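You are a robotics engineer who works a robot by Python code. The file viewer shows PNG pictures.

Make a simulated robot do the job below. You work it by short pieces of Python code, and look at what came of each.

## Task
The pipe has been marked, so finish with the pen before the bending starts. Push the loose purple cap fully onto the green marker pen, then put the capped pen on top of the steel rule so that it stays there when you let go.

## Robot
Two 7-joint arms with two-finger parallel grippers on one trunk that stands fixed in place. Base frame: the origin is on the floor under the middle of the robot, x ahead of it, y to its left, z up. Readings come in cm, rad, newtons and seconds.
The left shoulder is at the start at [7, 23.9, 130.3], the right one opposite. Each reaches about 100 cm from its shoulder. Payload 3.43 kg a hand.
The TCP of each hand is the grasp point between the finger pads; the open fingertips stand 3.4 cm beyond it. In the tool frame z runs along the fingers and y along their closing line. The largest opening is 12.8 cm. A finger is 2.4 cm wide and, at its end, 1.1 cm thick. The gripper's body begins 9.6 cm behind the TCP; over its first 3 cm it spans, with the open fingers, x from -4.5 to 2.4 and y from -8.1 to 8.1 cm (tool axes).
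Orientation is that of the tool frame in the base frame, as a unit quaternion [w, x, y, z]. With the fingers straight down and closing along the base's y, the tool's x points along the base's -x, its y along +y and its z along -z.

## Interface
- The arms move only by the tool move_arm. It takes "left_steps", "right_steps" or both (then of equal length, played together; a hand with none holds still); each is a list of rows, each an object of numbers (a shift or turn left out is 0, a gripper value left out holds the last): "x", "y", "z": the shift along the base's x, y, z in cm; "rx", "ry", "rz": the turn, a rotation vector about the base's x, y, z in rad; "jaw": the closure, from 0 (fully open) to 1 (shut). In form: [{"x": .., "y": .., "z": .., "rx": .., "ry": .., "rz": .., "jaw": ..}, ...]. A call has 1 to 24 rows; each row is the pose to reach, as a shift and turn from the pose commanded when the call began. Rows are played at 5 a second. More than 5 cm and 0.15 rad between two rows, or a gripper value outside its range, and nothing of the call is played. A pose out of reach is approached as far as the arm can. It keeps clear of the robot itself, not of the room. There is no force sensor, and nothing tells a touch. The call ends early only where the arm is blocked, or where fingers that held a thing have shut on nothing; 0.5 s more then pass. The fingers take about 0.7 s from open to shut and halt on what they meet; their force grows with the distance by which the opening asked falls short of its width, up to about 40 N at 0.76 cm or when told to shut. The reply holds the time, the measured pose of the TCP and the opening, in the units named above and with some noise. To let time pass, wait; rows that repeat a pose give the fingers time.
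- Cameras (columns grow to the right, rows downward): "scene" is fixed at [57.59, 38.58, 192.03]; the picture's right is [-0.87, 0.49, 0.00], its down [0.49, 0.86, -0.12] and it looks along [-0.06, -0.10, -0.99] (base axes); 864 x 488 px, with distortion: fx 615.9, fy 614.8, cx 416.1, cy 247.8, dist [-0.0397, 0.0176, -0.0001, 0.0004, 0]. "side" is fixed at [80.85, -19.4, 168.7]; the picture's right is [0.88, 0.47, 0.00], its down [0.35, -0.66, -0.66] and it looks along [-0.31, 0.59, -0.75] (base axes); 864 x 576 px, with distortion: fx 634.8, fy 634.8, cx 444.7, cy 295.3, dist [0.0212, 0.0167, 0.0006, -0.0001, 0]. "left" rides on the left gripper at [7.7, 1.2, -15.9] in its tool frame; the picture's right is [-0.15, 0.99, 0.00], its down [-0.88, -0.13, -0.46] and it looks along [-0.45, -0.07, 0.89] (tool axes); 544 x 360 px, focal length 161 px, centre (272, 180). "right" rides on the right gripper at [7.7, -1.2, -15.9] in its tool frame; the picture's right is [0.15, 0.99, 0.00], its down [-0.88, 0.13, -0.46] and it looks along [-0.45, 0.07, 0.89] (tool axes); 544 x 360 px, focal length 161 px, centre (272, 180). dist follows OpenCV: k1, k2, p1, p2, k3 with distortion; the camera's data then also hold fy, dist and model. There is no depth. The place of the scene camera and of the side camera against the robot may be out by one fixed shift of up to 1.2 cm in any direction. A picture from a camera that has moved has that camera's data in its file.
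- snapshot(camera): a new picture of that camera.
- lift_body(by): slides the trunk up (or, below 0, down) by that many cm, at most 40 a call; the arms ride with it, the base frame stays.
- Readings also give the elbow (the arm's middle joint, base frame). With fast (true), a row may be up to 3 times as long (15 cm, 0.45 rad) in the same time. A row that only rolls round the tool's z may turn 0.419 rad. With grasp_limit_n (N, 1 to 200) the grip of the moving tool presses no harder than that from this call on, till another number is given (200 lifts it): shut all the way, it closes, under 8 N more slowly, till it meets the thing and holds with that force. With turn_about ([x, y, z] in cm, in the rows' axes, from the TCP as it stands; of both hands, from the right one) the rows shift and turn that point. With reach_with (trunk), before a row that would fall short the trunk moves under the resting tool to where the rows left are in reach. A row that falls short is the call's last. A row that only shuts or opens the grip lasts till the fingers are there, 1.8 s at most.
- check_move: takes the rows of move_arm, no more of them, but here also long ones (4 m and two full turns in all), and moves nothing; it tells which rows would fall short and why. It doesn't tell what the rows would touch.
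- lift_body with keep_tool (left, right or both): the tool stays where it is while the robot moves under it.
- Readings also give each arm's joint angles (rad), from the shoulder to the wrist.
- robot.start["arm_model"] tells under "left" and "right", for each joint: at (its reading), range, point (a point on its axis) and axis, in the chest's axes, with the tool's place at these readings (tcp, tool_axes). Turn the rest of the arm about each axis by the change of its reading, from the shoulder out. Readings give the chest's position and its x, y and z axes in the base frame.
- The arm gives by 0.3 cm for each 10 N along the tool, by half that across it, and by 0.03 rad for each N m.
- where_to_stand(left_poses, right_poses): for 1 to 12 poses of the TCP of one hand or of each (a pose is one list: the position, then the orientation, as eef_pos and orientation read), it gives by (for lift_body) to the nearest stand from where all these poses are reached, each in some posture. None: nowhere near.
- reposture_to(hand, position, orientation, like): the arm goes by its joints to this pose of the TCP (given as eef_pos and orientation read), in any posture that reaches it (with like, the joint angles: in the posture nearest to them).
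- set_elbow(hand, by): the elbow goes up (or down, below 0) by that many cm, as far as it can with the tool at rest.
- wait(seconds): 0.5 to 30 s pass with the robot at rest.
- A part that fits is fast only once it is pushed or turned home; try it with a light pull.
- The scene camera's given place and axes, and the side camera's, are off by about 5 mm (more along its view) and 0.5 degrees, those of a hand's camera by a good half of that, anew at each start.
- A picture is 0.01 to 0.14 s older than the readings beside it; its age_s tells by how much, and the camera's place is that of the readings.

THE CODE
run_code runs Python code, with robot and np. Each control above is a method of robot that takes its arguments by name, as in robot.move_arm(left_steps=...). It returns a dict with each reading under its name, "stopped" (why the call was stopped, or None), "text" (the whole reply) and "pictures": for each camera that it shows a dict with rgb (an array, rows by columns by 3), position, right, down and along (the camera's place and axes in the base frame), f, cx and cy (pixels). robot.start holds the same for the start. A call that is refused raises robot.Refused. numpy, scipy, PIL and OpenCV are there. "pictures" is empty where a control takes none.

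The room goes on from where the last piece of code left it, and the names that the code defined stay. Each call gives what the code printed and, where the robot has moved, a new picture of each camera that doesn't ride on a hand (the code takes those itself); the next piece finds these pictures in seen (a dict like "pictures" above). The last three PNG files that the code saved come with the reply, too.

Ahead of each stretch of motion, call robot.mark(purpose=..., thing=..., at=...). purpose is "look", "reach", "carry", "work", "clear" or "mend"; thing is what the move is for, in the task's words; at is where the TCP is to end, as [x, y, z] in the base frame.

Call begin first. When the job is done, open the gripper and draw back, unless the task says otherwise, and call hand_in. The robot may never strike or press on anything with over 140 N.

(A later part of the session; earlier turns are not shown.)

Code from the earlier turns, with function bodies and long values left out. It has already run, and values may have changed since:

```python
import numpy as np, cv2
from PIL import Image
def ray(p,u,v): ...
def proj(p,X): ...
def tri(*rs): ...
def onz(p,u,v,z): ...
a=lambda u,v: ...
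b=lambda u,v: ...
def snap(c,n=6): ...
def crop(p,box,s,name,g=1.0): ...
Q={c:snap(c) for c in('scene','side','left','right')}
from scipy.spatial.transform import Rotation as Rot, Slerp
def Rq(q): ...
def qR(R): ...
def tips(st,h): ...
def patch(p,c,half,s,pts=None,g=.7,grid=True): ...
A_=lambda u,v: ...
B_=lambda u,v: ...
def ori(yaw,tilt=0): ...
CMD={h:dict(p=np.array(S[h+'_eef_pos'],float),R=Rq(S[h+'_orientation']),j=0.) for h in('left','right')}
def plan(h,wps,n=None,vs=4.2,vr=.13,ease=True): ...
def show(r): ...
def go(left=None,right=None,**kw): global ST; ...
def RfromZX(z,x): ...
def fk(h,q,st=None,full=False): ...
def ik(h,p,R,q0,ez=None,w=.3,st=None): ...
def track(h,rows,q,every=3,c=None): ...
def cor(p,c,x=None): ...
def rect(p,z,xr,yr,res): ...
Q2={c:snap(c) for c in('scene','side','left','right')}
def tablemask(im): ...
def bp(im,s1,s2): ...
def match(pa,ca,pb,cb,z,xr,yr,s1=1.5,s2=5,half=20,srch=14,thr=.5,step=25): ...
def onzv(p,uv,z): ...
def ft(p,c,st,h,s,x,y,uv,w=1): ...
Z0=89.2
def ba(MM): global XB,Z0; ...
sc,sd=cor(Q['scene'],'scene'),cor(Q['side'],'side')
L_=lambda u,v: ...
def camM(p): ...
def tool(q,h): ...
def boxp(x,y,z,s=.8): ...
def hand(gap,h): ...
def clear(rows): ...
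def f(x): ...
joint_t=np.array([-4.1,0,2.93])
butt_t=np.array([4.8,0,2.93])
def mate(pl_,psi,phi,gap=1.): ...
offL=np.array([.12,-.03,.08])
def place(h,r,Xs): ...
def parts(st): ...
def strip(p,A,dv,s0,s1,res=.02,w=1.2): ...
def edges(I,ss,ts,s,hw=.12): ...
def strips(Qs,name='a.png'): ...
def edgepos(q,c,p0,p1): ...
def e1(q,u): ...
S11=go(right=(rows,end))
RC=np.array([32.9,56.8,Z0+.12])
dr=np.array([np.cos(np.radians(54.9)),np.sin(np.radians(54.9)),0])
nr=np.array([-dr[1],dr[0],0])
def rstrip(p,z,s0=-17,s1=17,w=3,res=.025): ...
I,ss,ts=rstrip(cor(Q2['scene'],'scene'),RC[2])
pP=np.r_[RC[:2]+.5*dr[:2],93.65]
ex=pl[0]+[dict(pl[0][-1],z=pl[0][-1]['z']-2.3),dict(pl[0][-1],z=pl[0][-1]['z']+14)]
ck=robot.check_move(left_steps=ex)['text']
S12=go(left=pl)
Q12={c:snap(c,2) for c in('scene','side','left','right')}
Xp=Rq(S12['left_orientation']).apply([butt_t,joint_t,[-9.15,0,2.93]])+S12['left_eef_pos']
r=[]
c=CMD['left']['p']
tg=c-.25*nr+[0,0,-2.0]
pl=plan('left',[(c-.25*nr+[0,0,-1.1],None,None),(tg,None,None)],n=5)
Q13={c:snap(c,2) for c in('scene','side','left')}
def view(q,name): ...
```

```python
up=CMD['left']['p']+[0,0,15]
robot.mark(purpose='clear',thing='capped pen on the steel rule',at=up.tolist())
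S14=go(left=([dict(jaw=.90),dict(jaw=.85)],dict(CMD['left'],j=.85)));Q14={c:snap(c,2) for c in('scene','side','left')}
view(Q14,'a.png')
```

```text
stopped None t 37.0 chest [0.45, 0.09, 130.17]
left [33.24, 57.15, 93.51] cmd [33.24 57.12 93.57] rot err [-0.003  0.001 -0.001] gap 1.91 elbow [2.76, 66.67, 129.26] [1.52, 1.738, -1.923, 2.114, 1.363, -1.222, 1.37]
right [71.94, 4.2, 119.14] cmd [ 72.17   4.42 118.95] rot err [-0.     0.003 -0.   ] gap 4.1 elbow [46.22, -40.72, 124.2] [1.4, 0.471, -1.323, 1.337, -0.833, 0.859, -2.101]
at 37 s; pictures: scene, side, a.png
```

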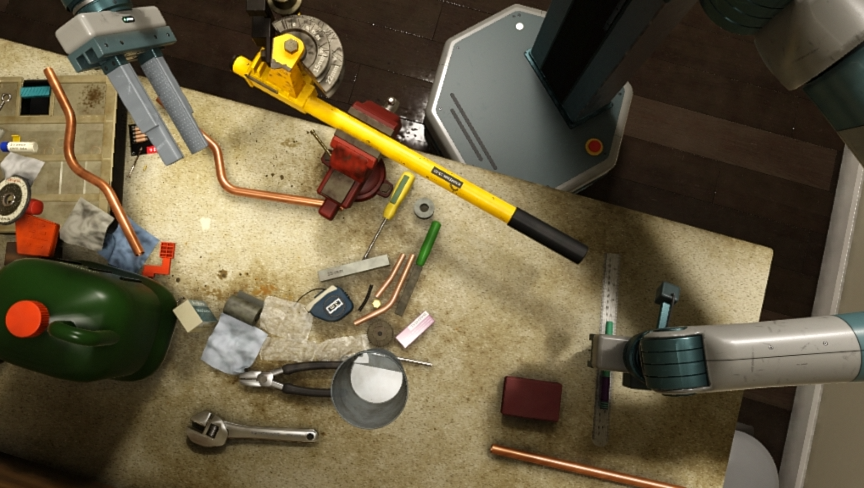

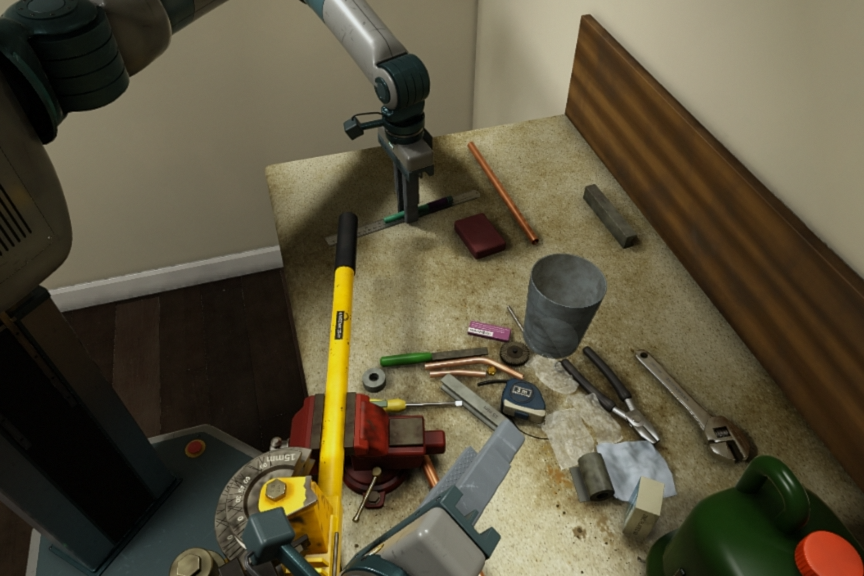

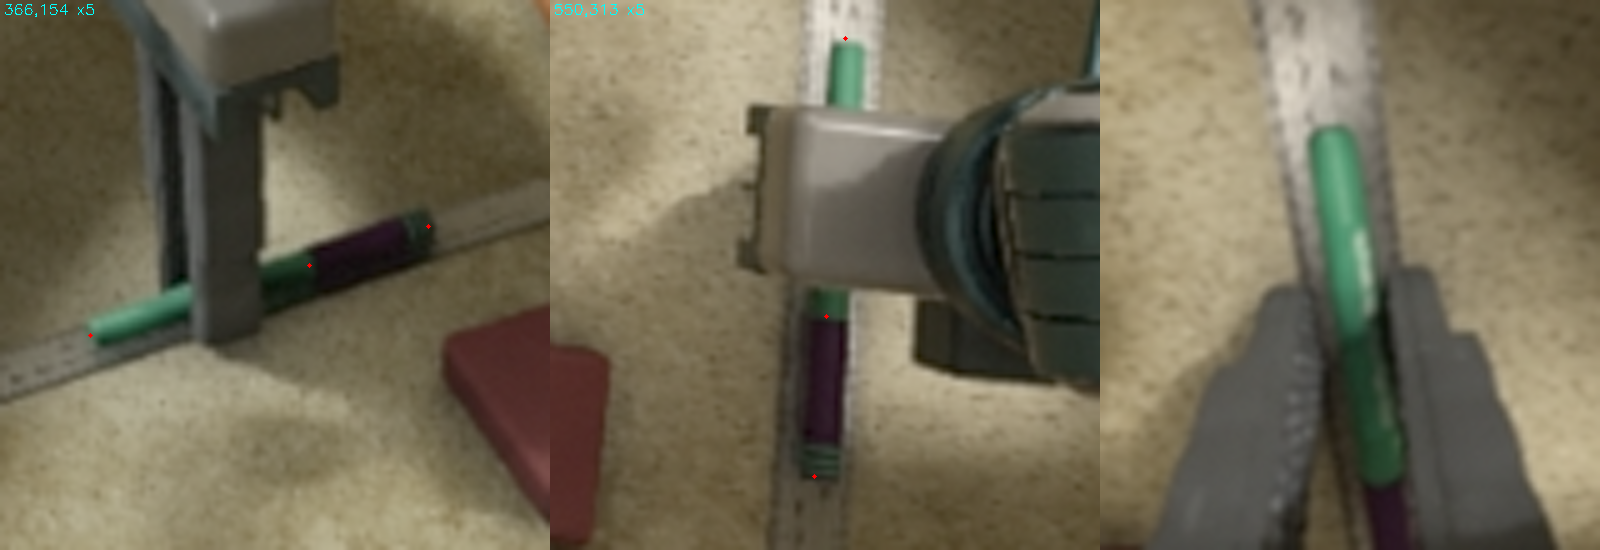

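```python
qq=snap('left',1)
def pencol(p):
    I=np.asarray(p['rgb'],float)[128:150,255:285];w=np.clip(I[...,1]-I[...,0]-10,0,None);return (w.sum(0)@np.arange(255,285))/w.sum()
print(pencol(Q14['left']),pencol(qq));assert abs(pencol(Q14['left'])-pencol(qq))<.4
rows=[dict(z=z,jaw=j) for z,j in[(.4,.85),(1.4,.83),(3.5,.72),(7,.5),(11,.25),(14,.05),(15,0)]]
S15=go(left=(rows,dict(CMD['left'],p=up,j=0.)));Q15={c:snap(c,2) for c in('scene','side','left')}
view(Q15,'a.png');crop(Q15['left'],(202,60,342,220),7,'b.png',.8)
```

```text
269.43863503222025 269.4375
stopped None t 39.1 chest [0.47, 0.11, 130.21]
left [33.24, 57.1, 108.61] cmd [ 33.24  57.12 108.57] rot err [-0.003 -0.004 -0.001] gap 12.8 elbow [0.52, 66.14, 128.78] [1.724, 1.805, -1.63, 2.18, 1.592, -1.658, 1.339]
right [71.96, 4.23, 119.13] cmd [ 72.17   4.42 118.95] rot err [-0.     0.003 -0.   ] gap 4.1 elbow [46.38, -40.52, 124.69] [1.4, 0.471, -1.323, 1.337, -0.833, 0.859, -2.101]
at 39 s; pictures: scene, side, a.png, b.png
```

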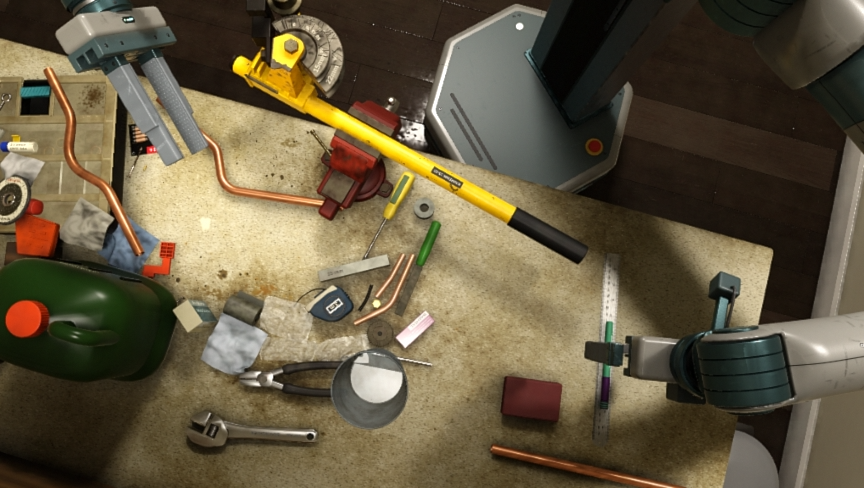

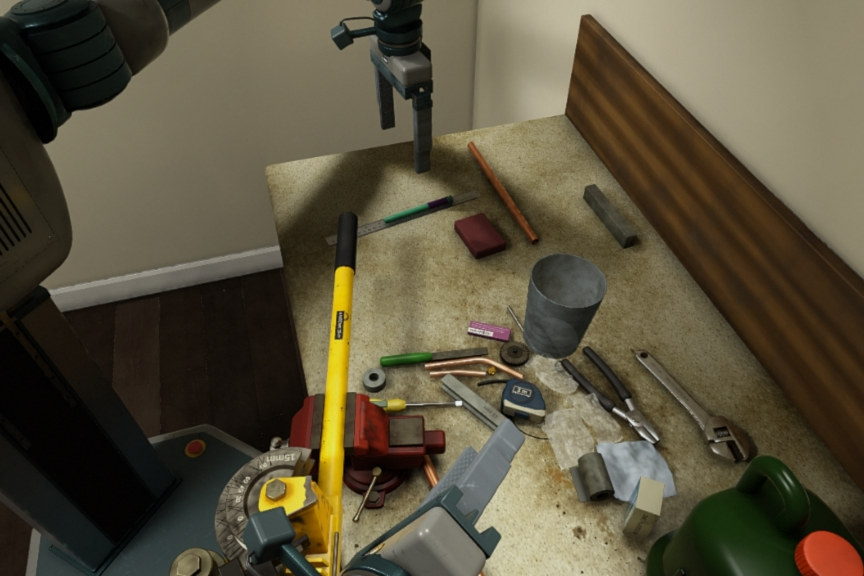

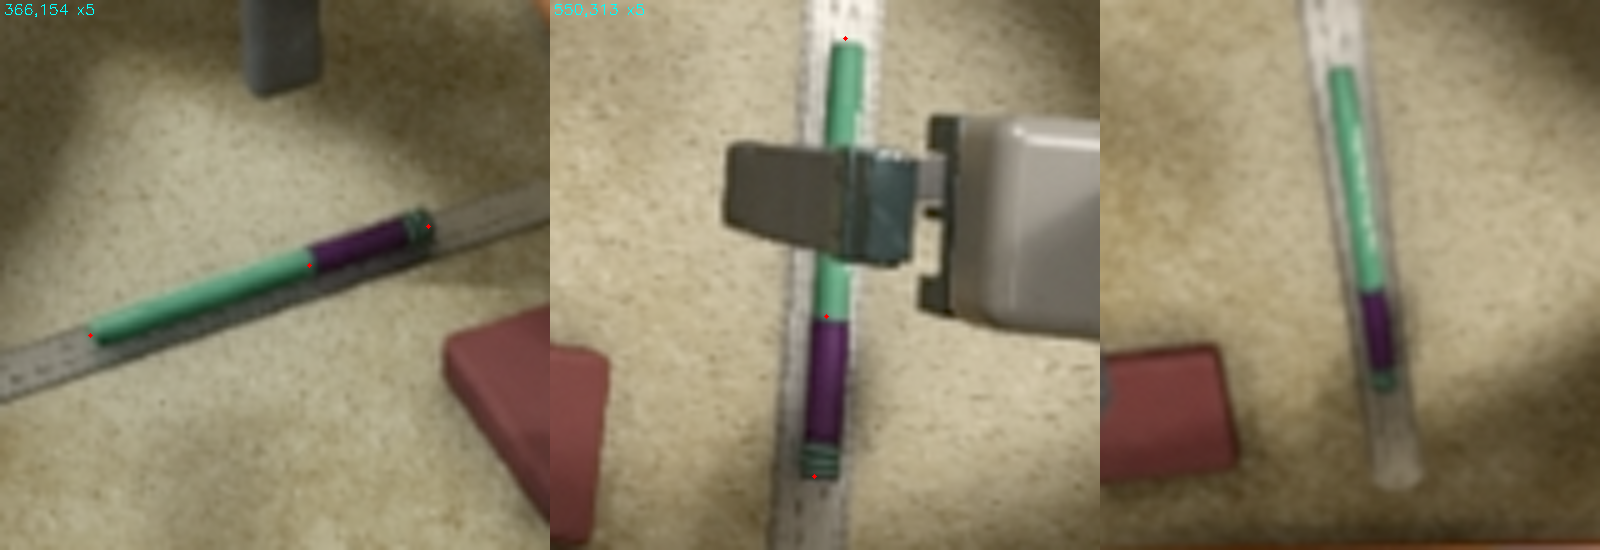

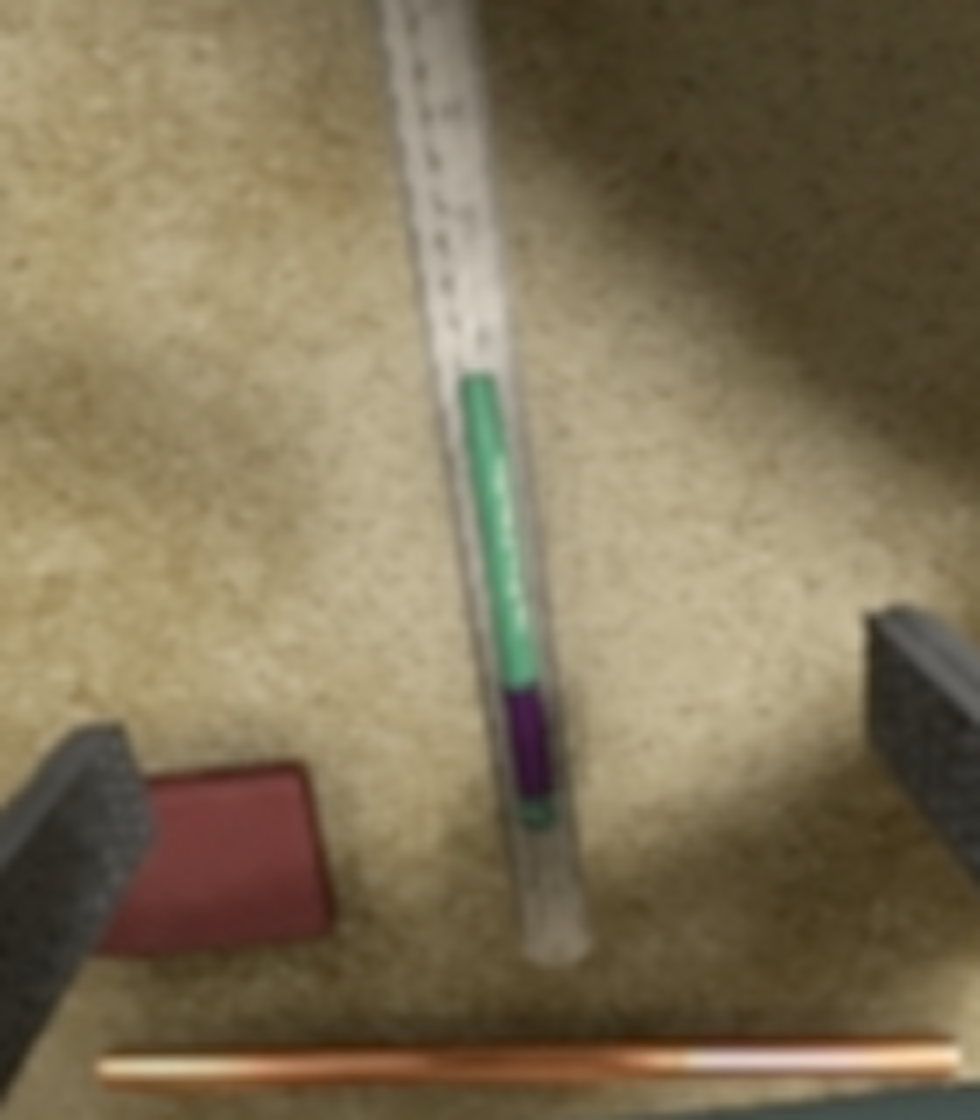

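```python
o=[]
for c in('scene','side'):
    A=np.asarray(Q[c]['rgb']).mean(2);B=np.asarray(Q15[c]['rgb']).mean(2);o.append(np.stack([A,B,B],2))
Image.fromarray((255*(np.vstack(o)/255)**.7).astype(np.uint8)).save('a.png')
Image.fromarray(np.hstack([crop(q['side'],(490,240,690,460),4,None,.7) for q in(Q,Q15)])).save('b.png')
```

```text
at 39 s; pictures: a.png, b.png
```

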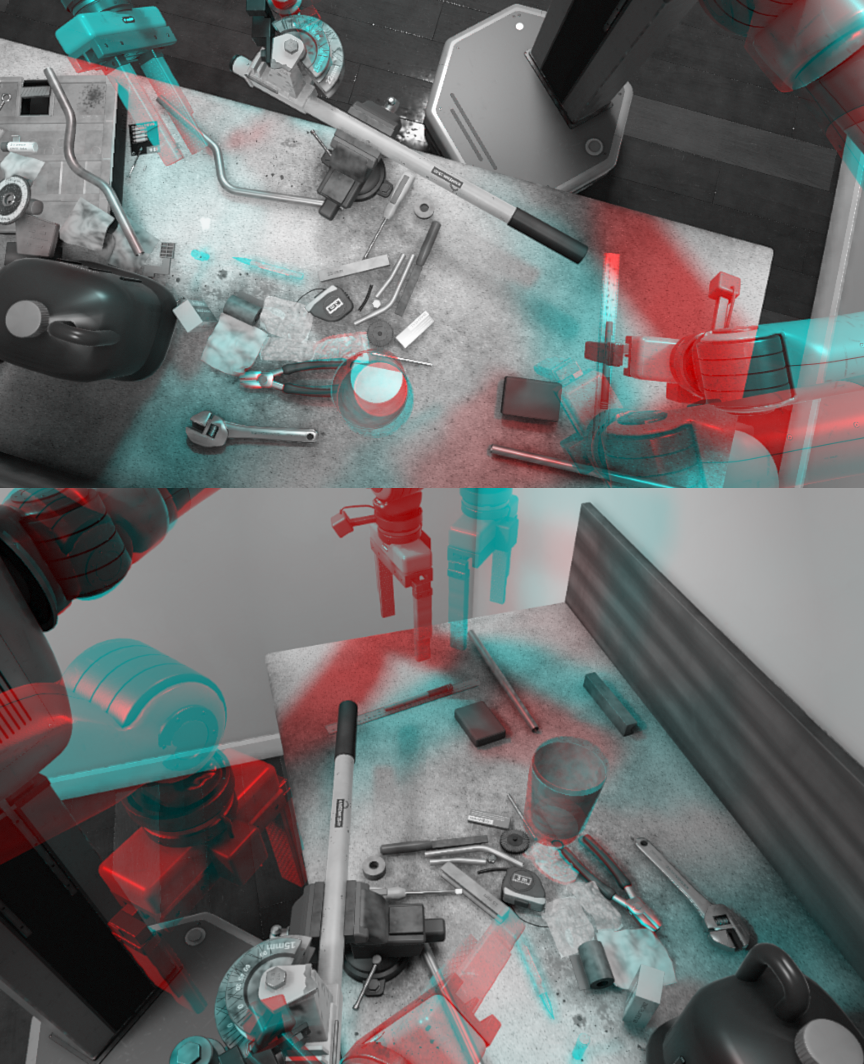

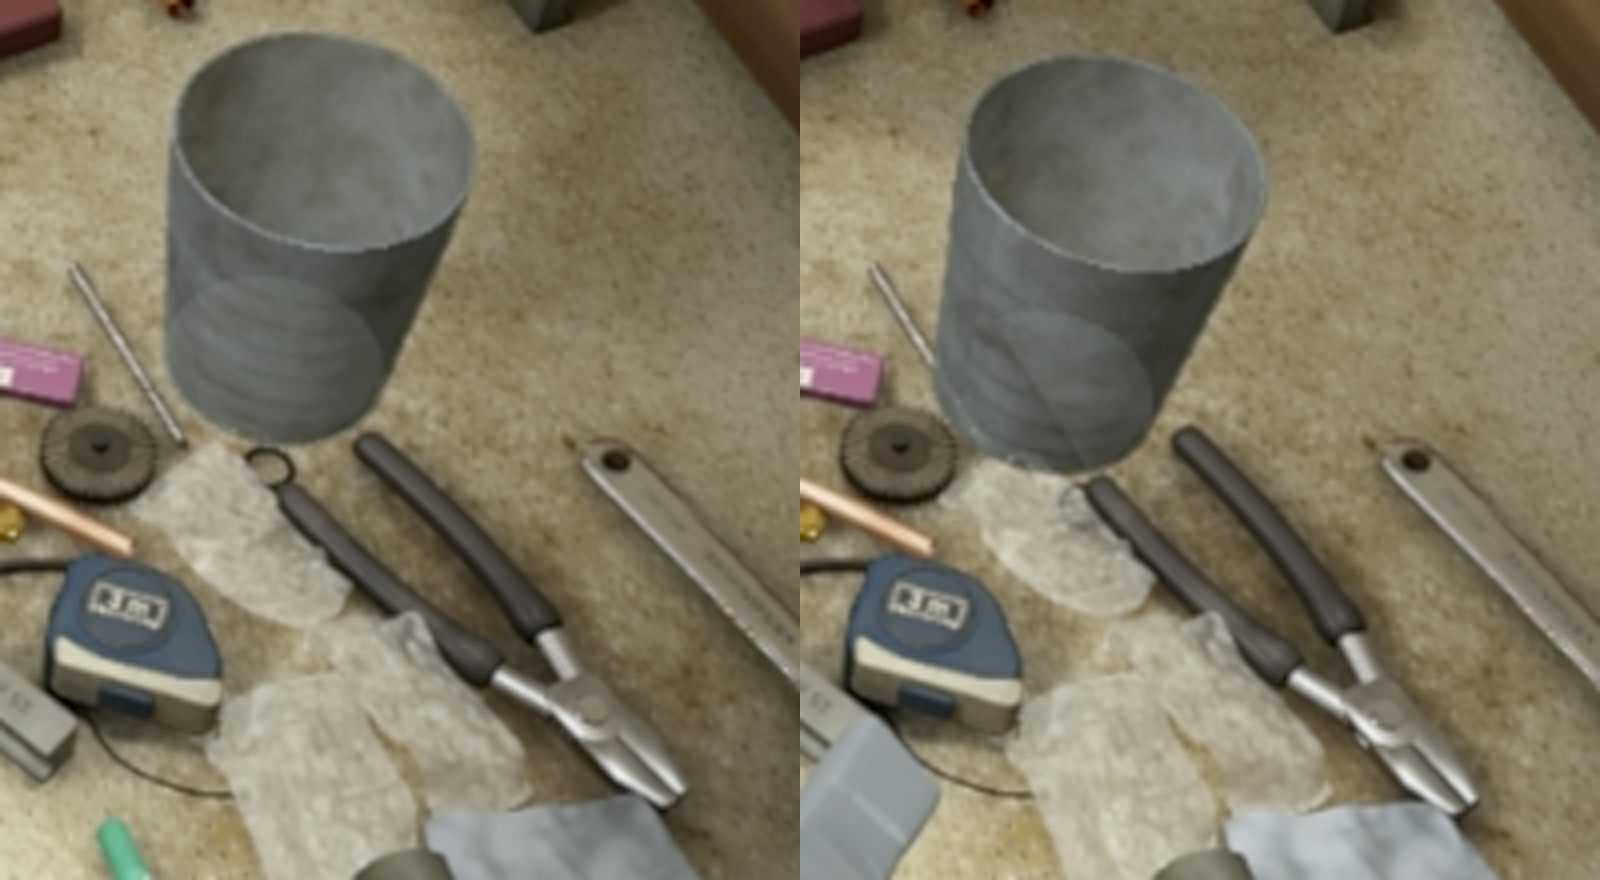

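```python
def pot(q,rimS,rimD,baseS):
    s_,d_=cor(q['scene'],'scene'),cor(q['side'],'side')
    top=tri(ray(s_,*rimS),ray(d_,*rimD))[0];bot=onz(s_,*baseS,Z0+.2);print(top,bot)
    ax=(top-bot)/np.linalg.norm(top-bot);e1=np.cross([0,1,0],ax);e1/=np.linalg.norm(e1);e2=np.cross(ax,e1)
    def un(p,a0,a1,h0,h1):
        an=np.radians(np.arange(a0,a1,.5));h=np.linspace(h1,h0,120)
        Xs=bot+h[:,None,None]*(top-bot)+(4.5+1.0*h)[:,None,None]*(np.cos(an)[None,:,None]*e1+np.sin(an)[None,:,None]*e2)
        uv=proj(p,Xs.reshape(-1,3)).reshape(120,-1,2).astype(np.float32)
        g=np.log(cv2.remap(np.asarray(p['rgb'],np.float32),uv[...,0],uv[...,1],cv2.INTER_CUBIC).mean(2))
        return cv2.GaussianBlur(g,(0,0),2.5)-cv2.GaussianBlur(g,(0,0),14)
    return un(d_,40,160,.5,.93),un(d_,-135,-25,.55,.92)
U0=pot(Q,(225+452/3-.5,300+296/3-.5),(490+323/4-.5,240+141/4-.5),(225+467/3-.5,300+268/3-.5))
U1=pot(Q15,(225+(1094-660)/3-.5,300+268/3-.5),(490+(1116-800)/4-.5,240+163/4-.5),(225+(1116-660)/3-.5,300+231/3-.5))
for u0,u1 in zip(U0,U1):
    sh=np.arange(-110,111);W=u0.shape[1]
    cc=[np.corrcoef(u0[:,max(0,-s):W-max(0,s)].ravel(),u1[:,max(0,s):W-max(0,-s)].ravel())[0,1] for s in sh]
    print('turn deg',sh[np.argmax(cc)]*.5,'corr',round(max(cc),2))
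im=np.vstack([np.hstack(U0),np.hstack(U1)]);Image.fromarray(cv2.resize(np.clip(128+im*1500,0,255).astype(np.uint8),None,fx=2,fy=2)).save('a.png')
```

```text
[ 67.76  44.86 102.62] [67.84 44.89 90.11]
[ 67.91  43.33 102.99] [67.42 42.9  90.11]
turn deg 43.5 corr 0.54
turn deg -5.5 corr 0.46
at 39 s; pictures: a.png
```

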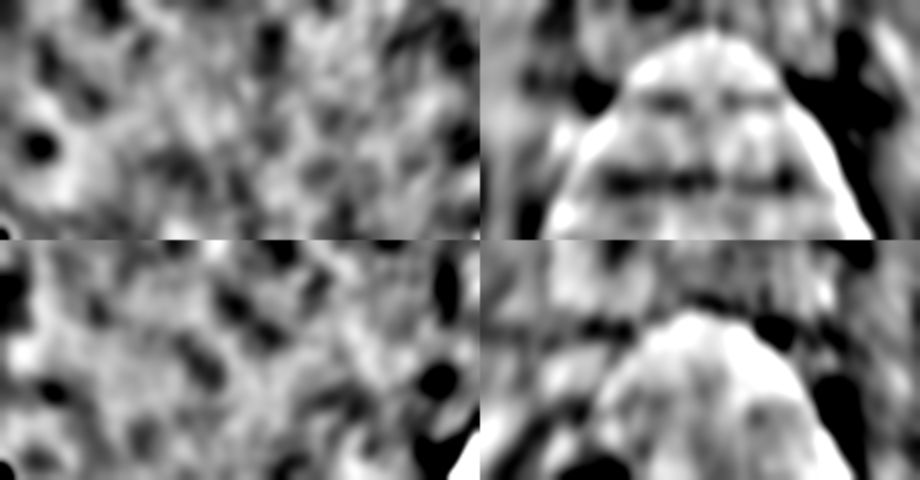

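```python
def ring(c,r,ax=np.array([0,0,1.]),n=48):
    e1=np.cross([0,1,0],ax);e1/=np.linalg.norm(e1);e2=np.cross(ax,e1);an=np.linspace(0,2*np.pi,n,endpoint=False)
    return c+r*(np.cos(an)[:,None]*e1+np.sin(an)[:,None]*e2)
PO=[(np.array([67.76,44.86,102.62]),np.array([67.84,44.89,90.11])),(np.array([67.91,43.33,102.99]),np.array([67.42,42.9,90.3]))]
def unw(p,top,bot,a0,a1,h0,h1,n=120):
    ax=(top-bot)/np.linalg.norm(top-bot);e1=np.cross([0,1,0],ax);e1/=np.linalg.norm(e1);e2=np.cross(ax,e1)
    an=np.radians(np.arange(a0,a1,.5));h=np.linspace(h1,h0,n)
    Xs=bot+h[:,None,None]*(top-bot)+(4.4+1.05*h)[:,None,None]*(np.cos(an)[None,:,None]*e1+np.sin(an)[None,:,None]*e2)
    uv=proj(p,Xs.reshape(-1,3)).reshape(n,-1,2).astype(np.float32)
    g=np.log(cv2.remap(np.asarray(p['rgb'],np.float32),uv[...,0],uv[...,1],cv2.INTER_CUBIC).mean(2))
    g=cv2.GaussianBlur(g,(0,0),2.5)-cv2.GaussianBlur(g,(0,0),14);return g-g.mean(1,keepdims=True)
for c,rg in(('side',(35,165,.5,.92)),('scene',(-50,120,.2,.85))):
    u0,u1=[unw(cor(q[c],c),*po,*rg) for q,po in zip((Q,Q15),PO)]
    sh=np.arange(-130,131);W=u0.shape[1]
    cc=np.array([np.corrcoef(u0[:,max(0,-s):W-max(0,s)].ravel(),u1[:,max(0,s):W-max(0,-s)].ravel())[0,1] for s in sh])
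    print(c,'turn',sh[cc.argmax()]*.5,cc.max().round(2),cc[::10].round(2))
rows=[]
for q,(top,bot) in zip((Q,Q15),PO):
    ax=(top-bot)/np.linalg.norm(top-bot);Xs=np.vstack([ring(top,5.5,ax),ring(bot,4.45,ax)]);r=[]
    for c in('scene','side'):
        u=proj(cor(q[c],c),Xs);r.append(patch(q[c],u.mean(0),58,5,u))
    rows.append(np.hstack(r))
Image.fromarray(np.vstack(rows)).save('a.png')
```

```text
side turn 0.0 0.48 [ 0.08 -0.08 -0.12 -0.16 -0.09  0.08  0.14  0.04 -0.01 -0.05 -0.01  0.03
  0.19  0.48 -0.06 -0.05  0.   -0.05 -0.05 -0.11 -0.15  0.09  0.25  0.1
 -0.05 -0.07 -0.07]
scene turn 45.0 0.72 [-0.09 -0.06 -0.11 -0.09 -0.    0.    0.02  0.1   0.07 -0.02 -0.09 -0.1
 -0.03 -0.02 -0.07 -0.13 -0.15 -0.1   0.01  0.06  0.13  0.44  0.72  0.42
  0.02 -0.05 -0.1 ]
at 39 s; pictures: a.png
```

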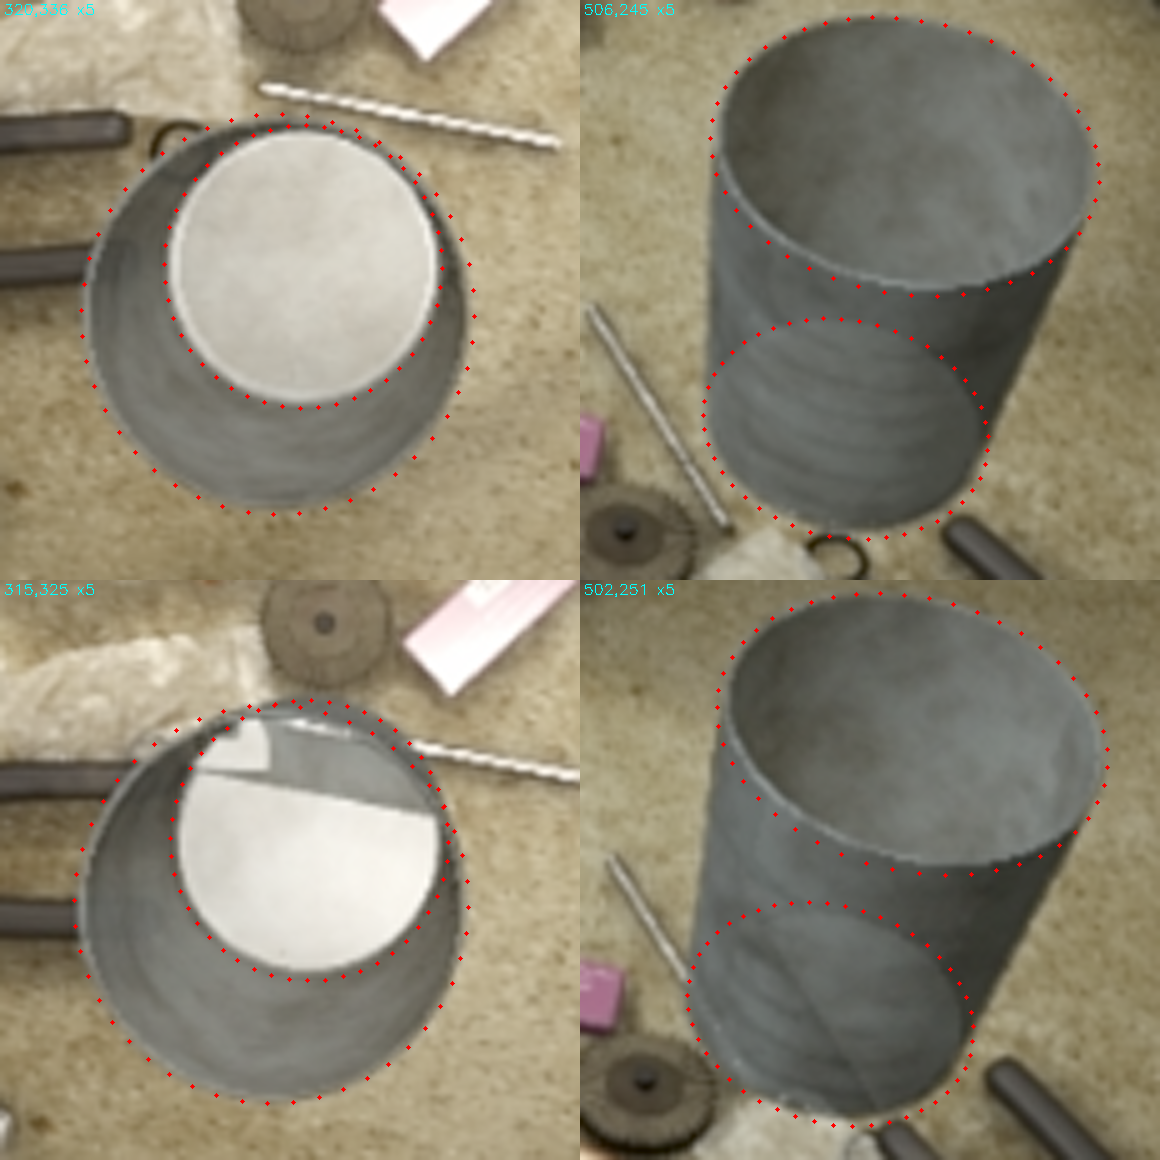

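```python
home=np.array([67.8,44.88])
for n_,uv,z in(('handle1',(586.3,348.8),90.7),('handle2',(565,361.5),90.7),('drill',(535.3,350),90.2),('drill mid',(528,337),90.2)):
    Xh=onz(sd,*uv,z);print(n_,Xh,np.linalg.norm(Xh[:2]-home).round(2))
axp=np.array([.039,.046,1]);axp/=np.linalg.norm(axp);Rt=Rot.from_rotvec(np.cross([0,0,1],axp));topP=np.array([67.9,43.38,103.0])
Rp=Rt*ori(20);GP=topP+.2*axp
pl=plan('left',[([52,50,111.5],Rt*ori(35),None),(GP+6.3*axp-offL,Rp,None)])
ck=robot.check_move(left_steps=pl[0]+[dict(pl[0][-1],z=pl[0][-1]['z']-6.5),dict(pl[0][-1],z=pl[0][-1]['z']-6.5,rz=pl[0][-1]['rz']-.8)])['text'];print(ck);assert 'every row' in ck
track('left',pl[0],np.array(S15['left_joint angles']),3)
robot.mark(purpose='mend',thing='grey pot, nudged and turned earlier',at=GP.tolist())
S16=go(left=pl);Q16={c:snap(c,2) for c in('scene','side','left')}
Xs=ring(topP,5.35,axp);r=[]
for c in('left','side'):
    u=proj(cor(Q16[c],c),Xs);r.append(patch(Q16[c],u.mean(0),70,5,u))
Image.fromarray(np.hstack(r)).save('a.png')
```

```text
handle1 [73.02 42.9  90.7 ] 5.58
handle2 [71.   39.12 90.7 ] 6.59
drill [66.16 39.38 90.2 ] 5.74
drill mid [64.19 41.18 90.2 ] 5.17
every row is in reach
0 [ 34.   56.8 108.8] [ 1.72  1.77 -1.63  2.16  1.6  -1.66  1.33] 0.0 el [  2.  66. 129.] wr [ 34.  57. 132.]
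3 [ 43.4  53.3 110.9] [ 1.73  1.52 -1.62  1.99  1.66 -1.67  1.25] 0.0 el [ 13.  66. 131.] wr [ 44.  54. 134.]
6 [ 54.3  49.1 111.5] [ 1.71  1.24 -1.62  1.73  1.69 -1.65  1.07] 0.0 el [ 24.  63. 132.] wr [ 55.  50. 135.]
9 [ 65.   44.9 110.1] [ 1.66  0.96 -1.63  1.4   1.68 -1.62  0.83] 0.0 el [ 34.  57. 133.] wr [ 66.  46. 134.]
11 [ 68.   43.7 109.4] [ 1.65  0.88 -1.63  1.28  1.67 -1.6   0.75] 0.0 el [ 37.  55. 132.] wr [ 69.  45. 133.]
stopped None t 42.0 chest [0.76, 0.2, 130.18]
left [67.88, 43.67, 109.55] cmd [ 68.03  43.71 109.41] rot err [ 0.002  0.004 -0.001] gap 12.8 elbow [36.16, 55.18, 132.33] [1.651, 0.895, -1.616, 1.316, 1.669, -1.616, 0.768]
right [71.95, 4.21, 119.15] cmd [ 72.17   4.42 118.95] rot err [-0.     0.003 -0.   ] gap 4.1 elbow [46.26, -40.56, 124.25] [1.403, 0.475, -1.325, 1.349, -0.836, 0.853, -2.093]
at 42 s; pictures: scene, side, a.png
```

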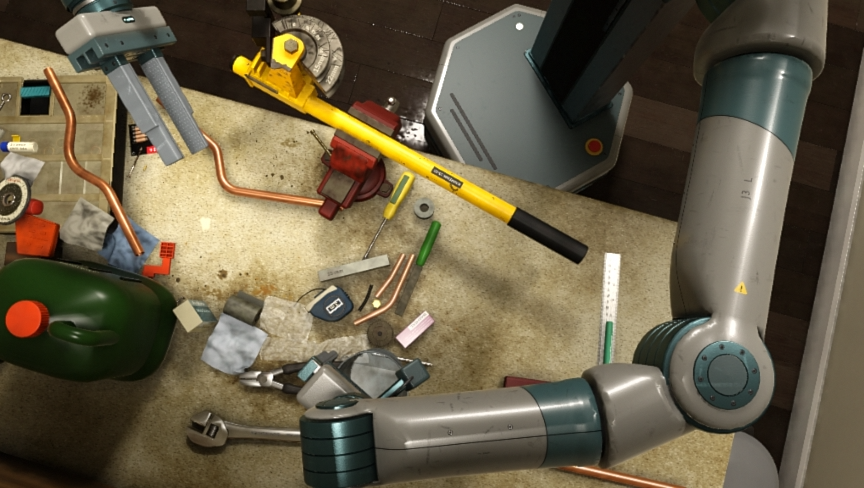

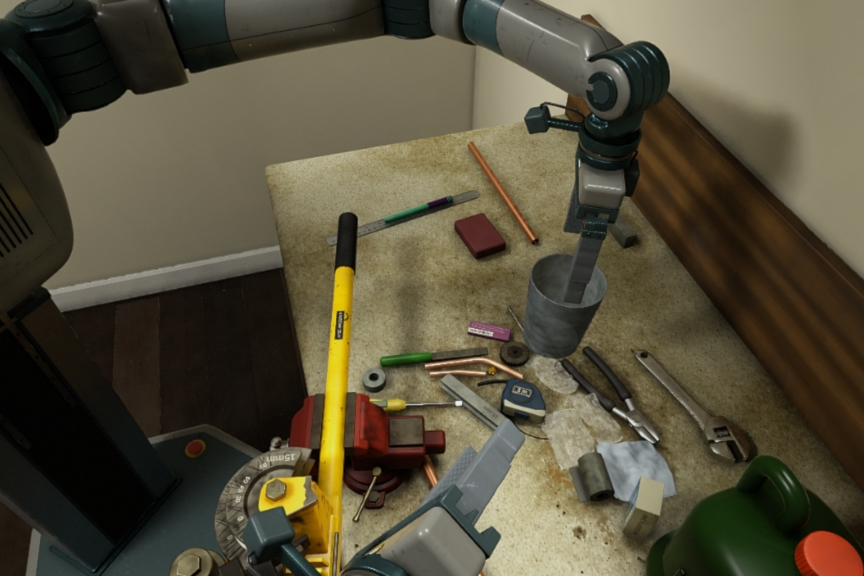

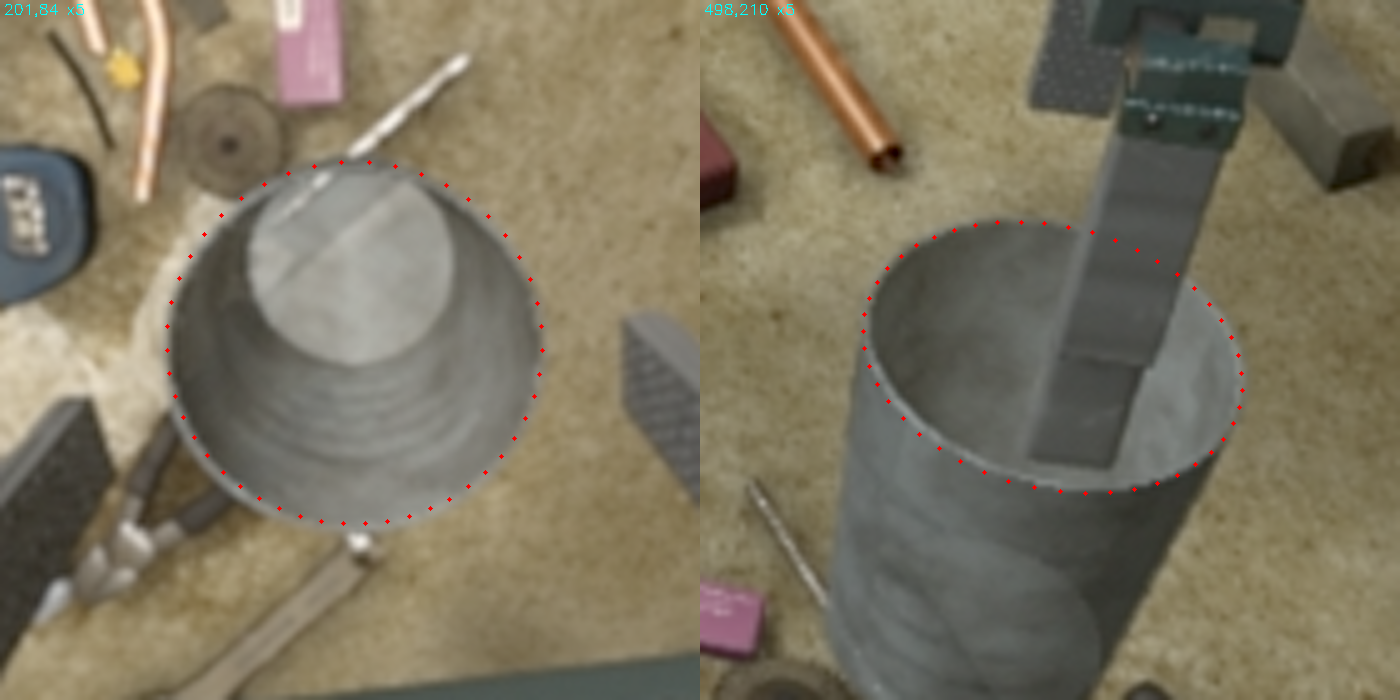

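```python
offP=(np.array(S16['left_eef_pos'])+tool(Q16,'left')[0])/2-CMD['left']['p'];print(offP)
robot.mark(purpose='mend',thing='grey pot, nudged and turned earlier',at=GP.tolist())
rows,end=plan('left',[(GP-offP,None,None)],n=5)
rows.append(dict(rows[-1],jaw=1.));end['j']=1.
S17=go(left=(rows,end),grasp_limit_n=14);Q17={c:snap(c,2) for c in('scene','side','left')}
r=[]
for c in('left','side'):
    u=proj(cor(Q17[c],c),Xs);r.append(patch(Q17[c],u.mean(0)+[0,20*(c=='side')],70,5,u))
Image.fromarray(np.hstack(r)).save('a.png')
```

```text
[-0.09341458 -0.02057191  0.20866456]
stopped None t 45.4 chest [0.52, 0.14, 130.38]
left [68.02, 43.48, 103.08] cmd [ 68.    43.41 102.99] rot err [-0.004  0.003 -0.003] gap 10.64 elbow [36.27, 55.09, 129.5] [1.553, 0.892, -1.637, 1.314, 1.639, -1.506, 0.764]
right [71.94, 4.22, 119.15] cmd [ 72.17   4.42 118.95] rot err [-0.     0.003 -0.   ] gap 4.1 elbow [46.26, -40.56, 124.25] [1.4, 0.473, -1.325, 1.347, -0.836, 0.853, -2.096]
at 45 s; pictures: scene, side, a.png
```

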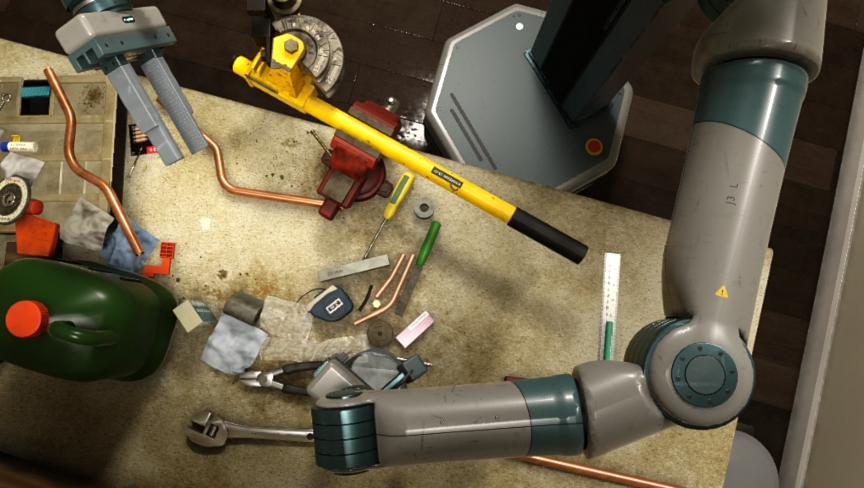

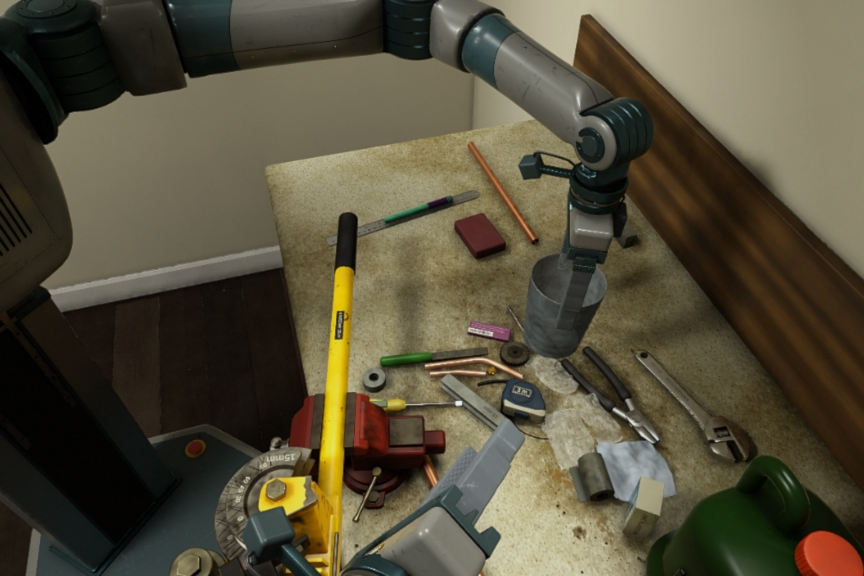

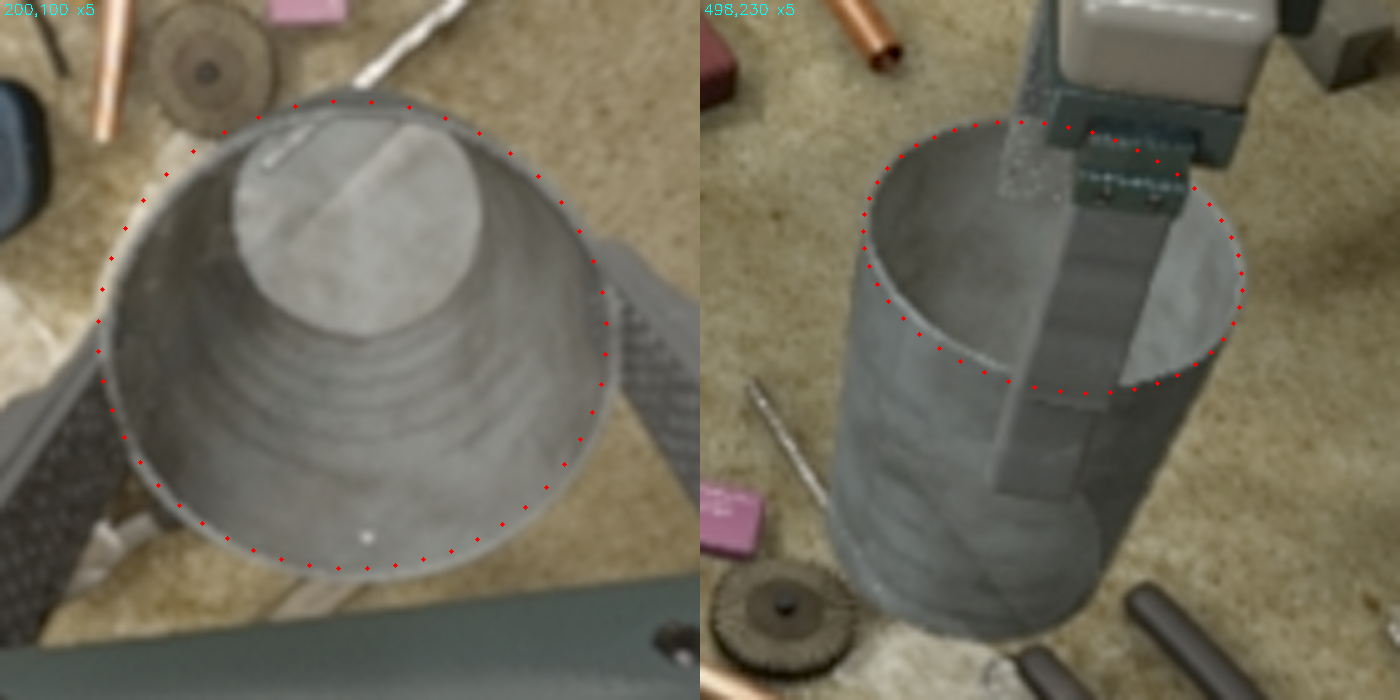

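```python
c=CMD['left']['p'];tg=c+np.array([67.75,44.95,102.68])-topP
robot.mark(purpose='mend',thing='grey pot, back to its place',at=tg.tolist())
pl=plan('left',[(c+[0,.1,1.2],Rt*ori(17),None),(tg+[0,0,1.3],ori(-23),None),(tg,ori(-25),None)],n=10,vs=1.)
S18=go(left=pl);Q18={c:snap(c,2) for c in('scene','side','left')}
Xs=np.vstack([ring(PO[0][0],5.35),ring(PO[0][1],4.3)]);r=[]
for c in('left','side'):
    u=proj(cor(Q18[c],c),Xs);r.append(patch(Q18[c],u.mean(0),70,5,u))
Image.fromarray(np.hstack(r)).save('a.png')
```

```text
stopped None t 47.8 chest [0.59, 0.16, 130.18]
left [67.97, 45.1, 102.88] cmd [ 67.85  44.98 102.67] rot err [-0.004  0.001  0.005] gap 10.64 elbow [35.61, 56.01, 129.56] [1.553, 0.922, -1.639, 1.354, 1.58, -1.485, 0.0]
right [71.97, 4.22, 119.14] cmd [ 72.17   4.42 118.95] rot err [-0.     0.003 -0.   ] gap 4.1 elbow [46.26, -40.56, 124.25] [1.401, 0.475, -1.325, 1.347, -0.836, 0.853, -2.094]
at 48 s; pictures: scene, side, a.png
```

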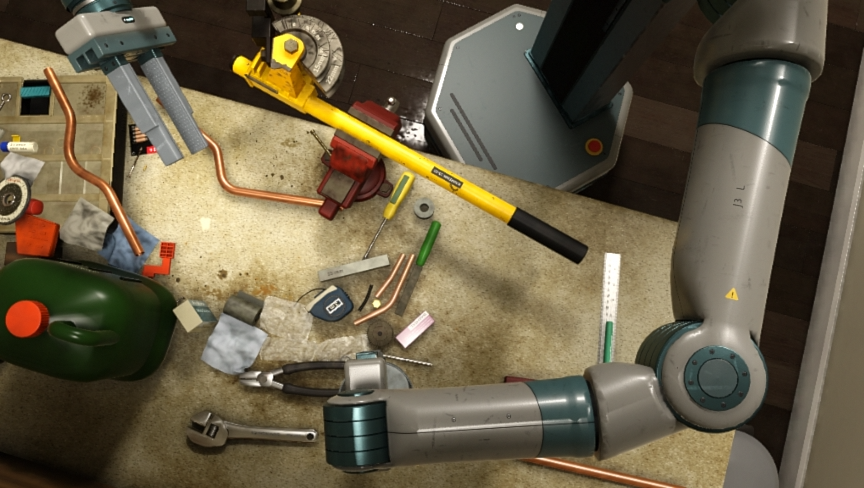

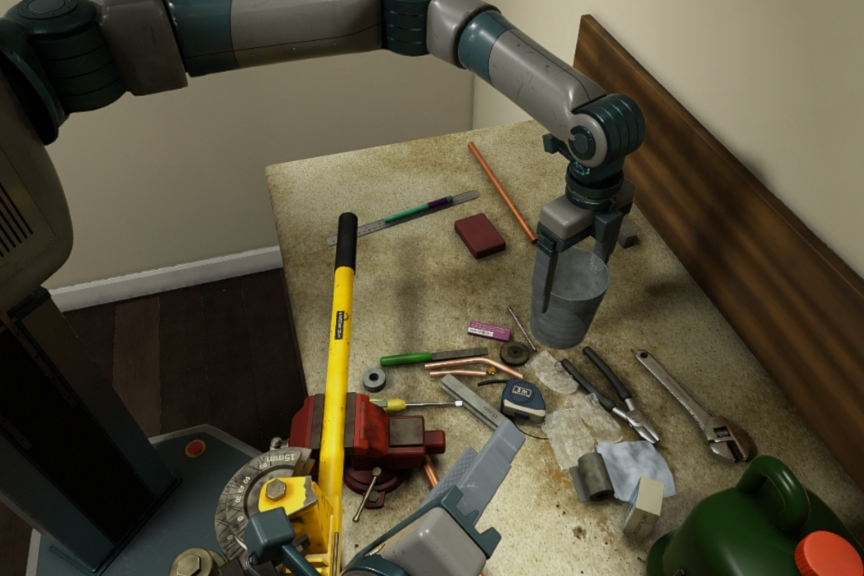

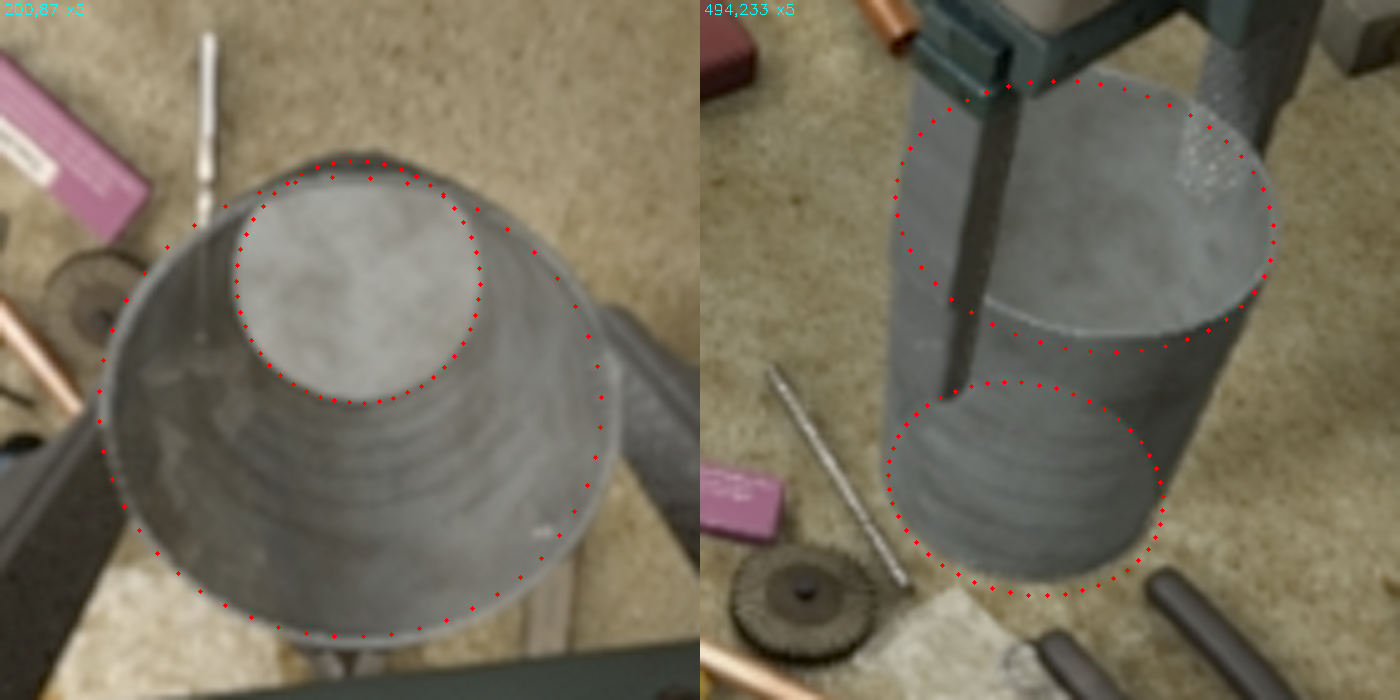

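```python
c=CMD['left']['p'];fin=np.array([54,49,116.])
robot.mark(purpose='clear',thing='grey pot',at=fin.tolist())
rows,end=plan('left',[(c+[0,0,6],None,None),(c+[-4,1,11],None,None),(fin,None,None)],n=8)
rows=[dict(z=-.2),dict(z=-.2,jaw=0.)]+[dict(r,jaw=0.) for r in rows];end['j']=0.
S19=go(left=(rows,end));Q19={c:snap(c,3) for c in('scene','side','left')}
u0,u1=[unw(cor(q['scene'],'scene'),*PO[0],-50,100,.2,.85) for q in(Q,Q19)]
sh=np.arange(-130,131);W=u0.shape[1]
cc=np.array([np.corrcoef(u0[:,max(0,-s):W-max(0,s)].ravel(),u1[:,max(0,s):W-max(0,-s)].ravel())[0,1] for s in sh]);print('pot turn',sh[cc.argmax()]*.5,cc.max().round(2))
Image.fromarray(np.hstack([crop(q['side'],(490,240,690,460),3,None,.7) for q in(Q,Q19)])).save('a.png')
Image.fromarray(np.hstack([crop(q['side'],(370,175,490,240),6,None,.7) for q in(Q15,Q19)])).save('b.png')
```

```text
stopped None t 50.5 chest [0.54, 0.19, 130.14]
left [54.18, 48.9, 115.93] cmd [ 54.  49. 116.] rot err [-0.004  0.001  0.005] gap 12.74 elbow [23.69, 63.45, 133.82] [1.791, 1.241, -1.593, 1.784, 1.681, -1.733, 0.117]
right [72.01, 4.18, 119.07] cmd [ 72.17   4.42 118.95] rot err [-0.     0.003 -0.   ] gap 4.1 elbow [46.21, -40.41, 124.3] [1.401, 0.473, -1.323, 1.342, -0.834, 0.857, -2.098]
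pot turn 5.5 0.33
at 51 s; pictures: scene, side, a.png, b.png
```

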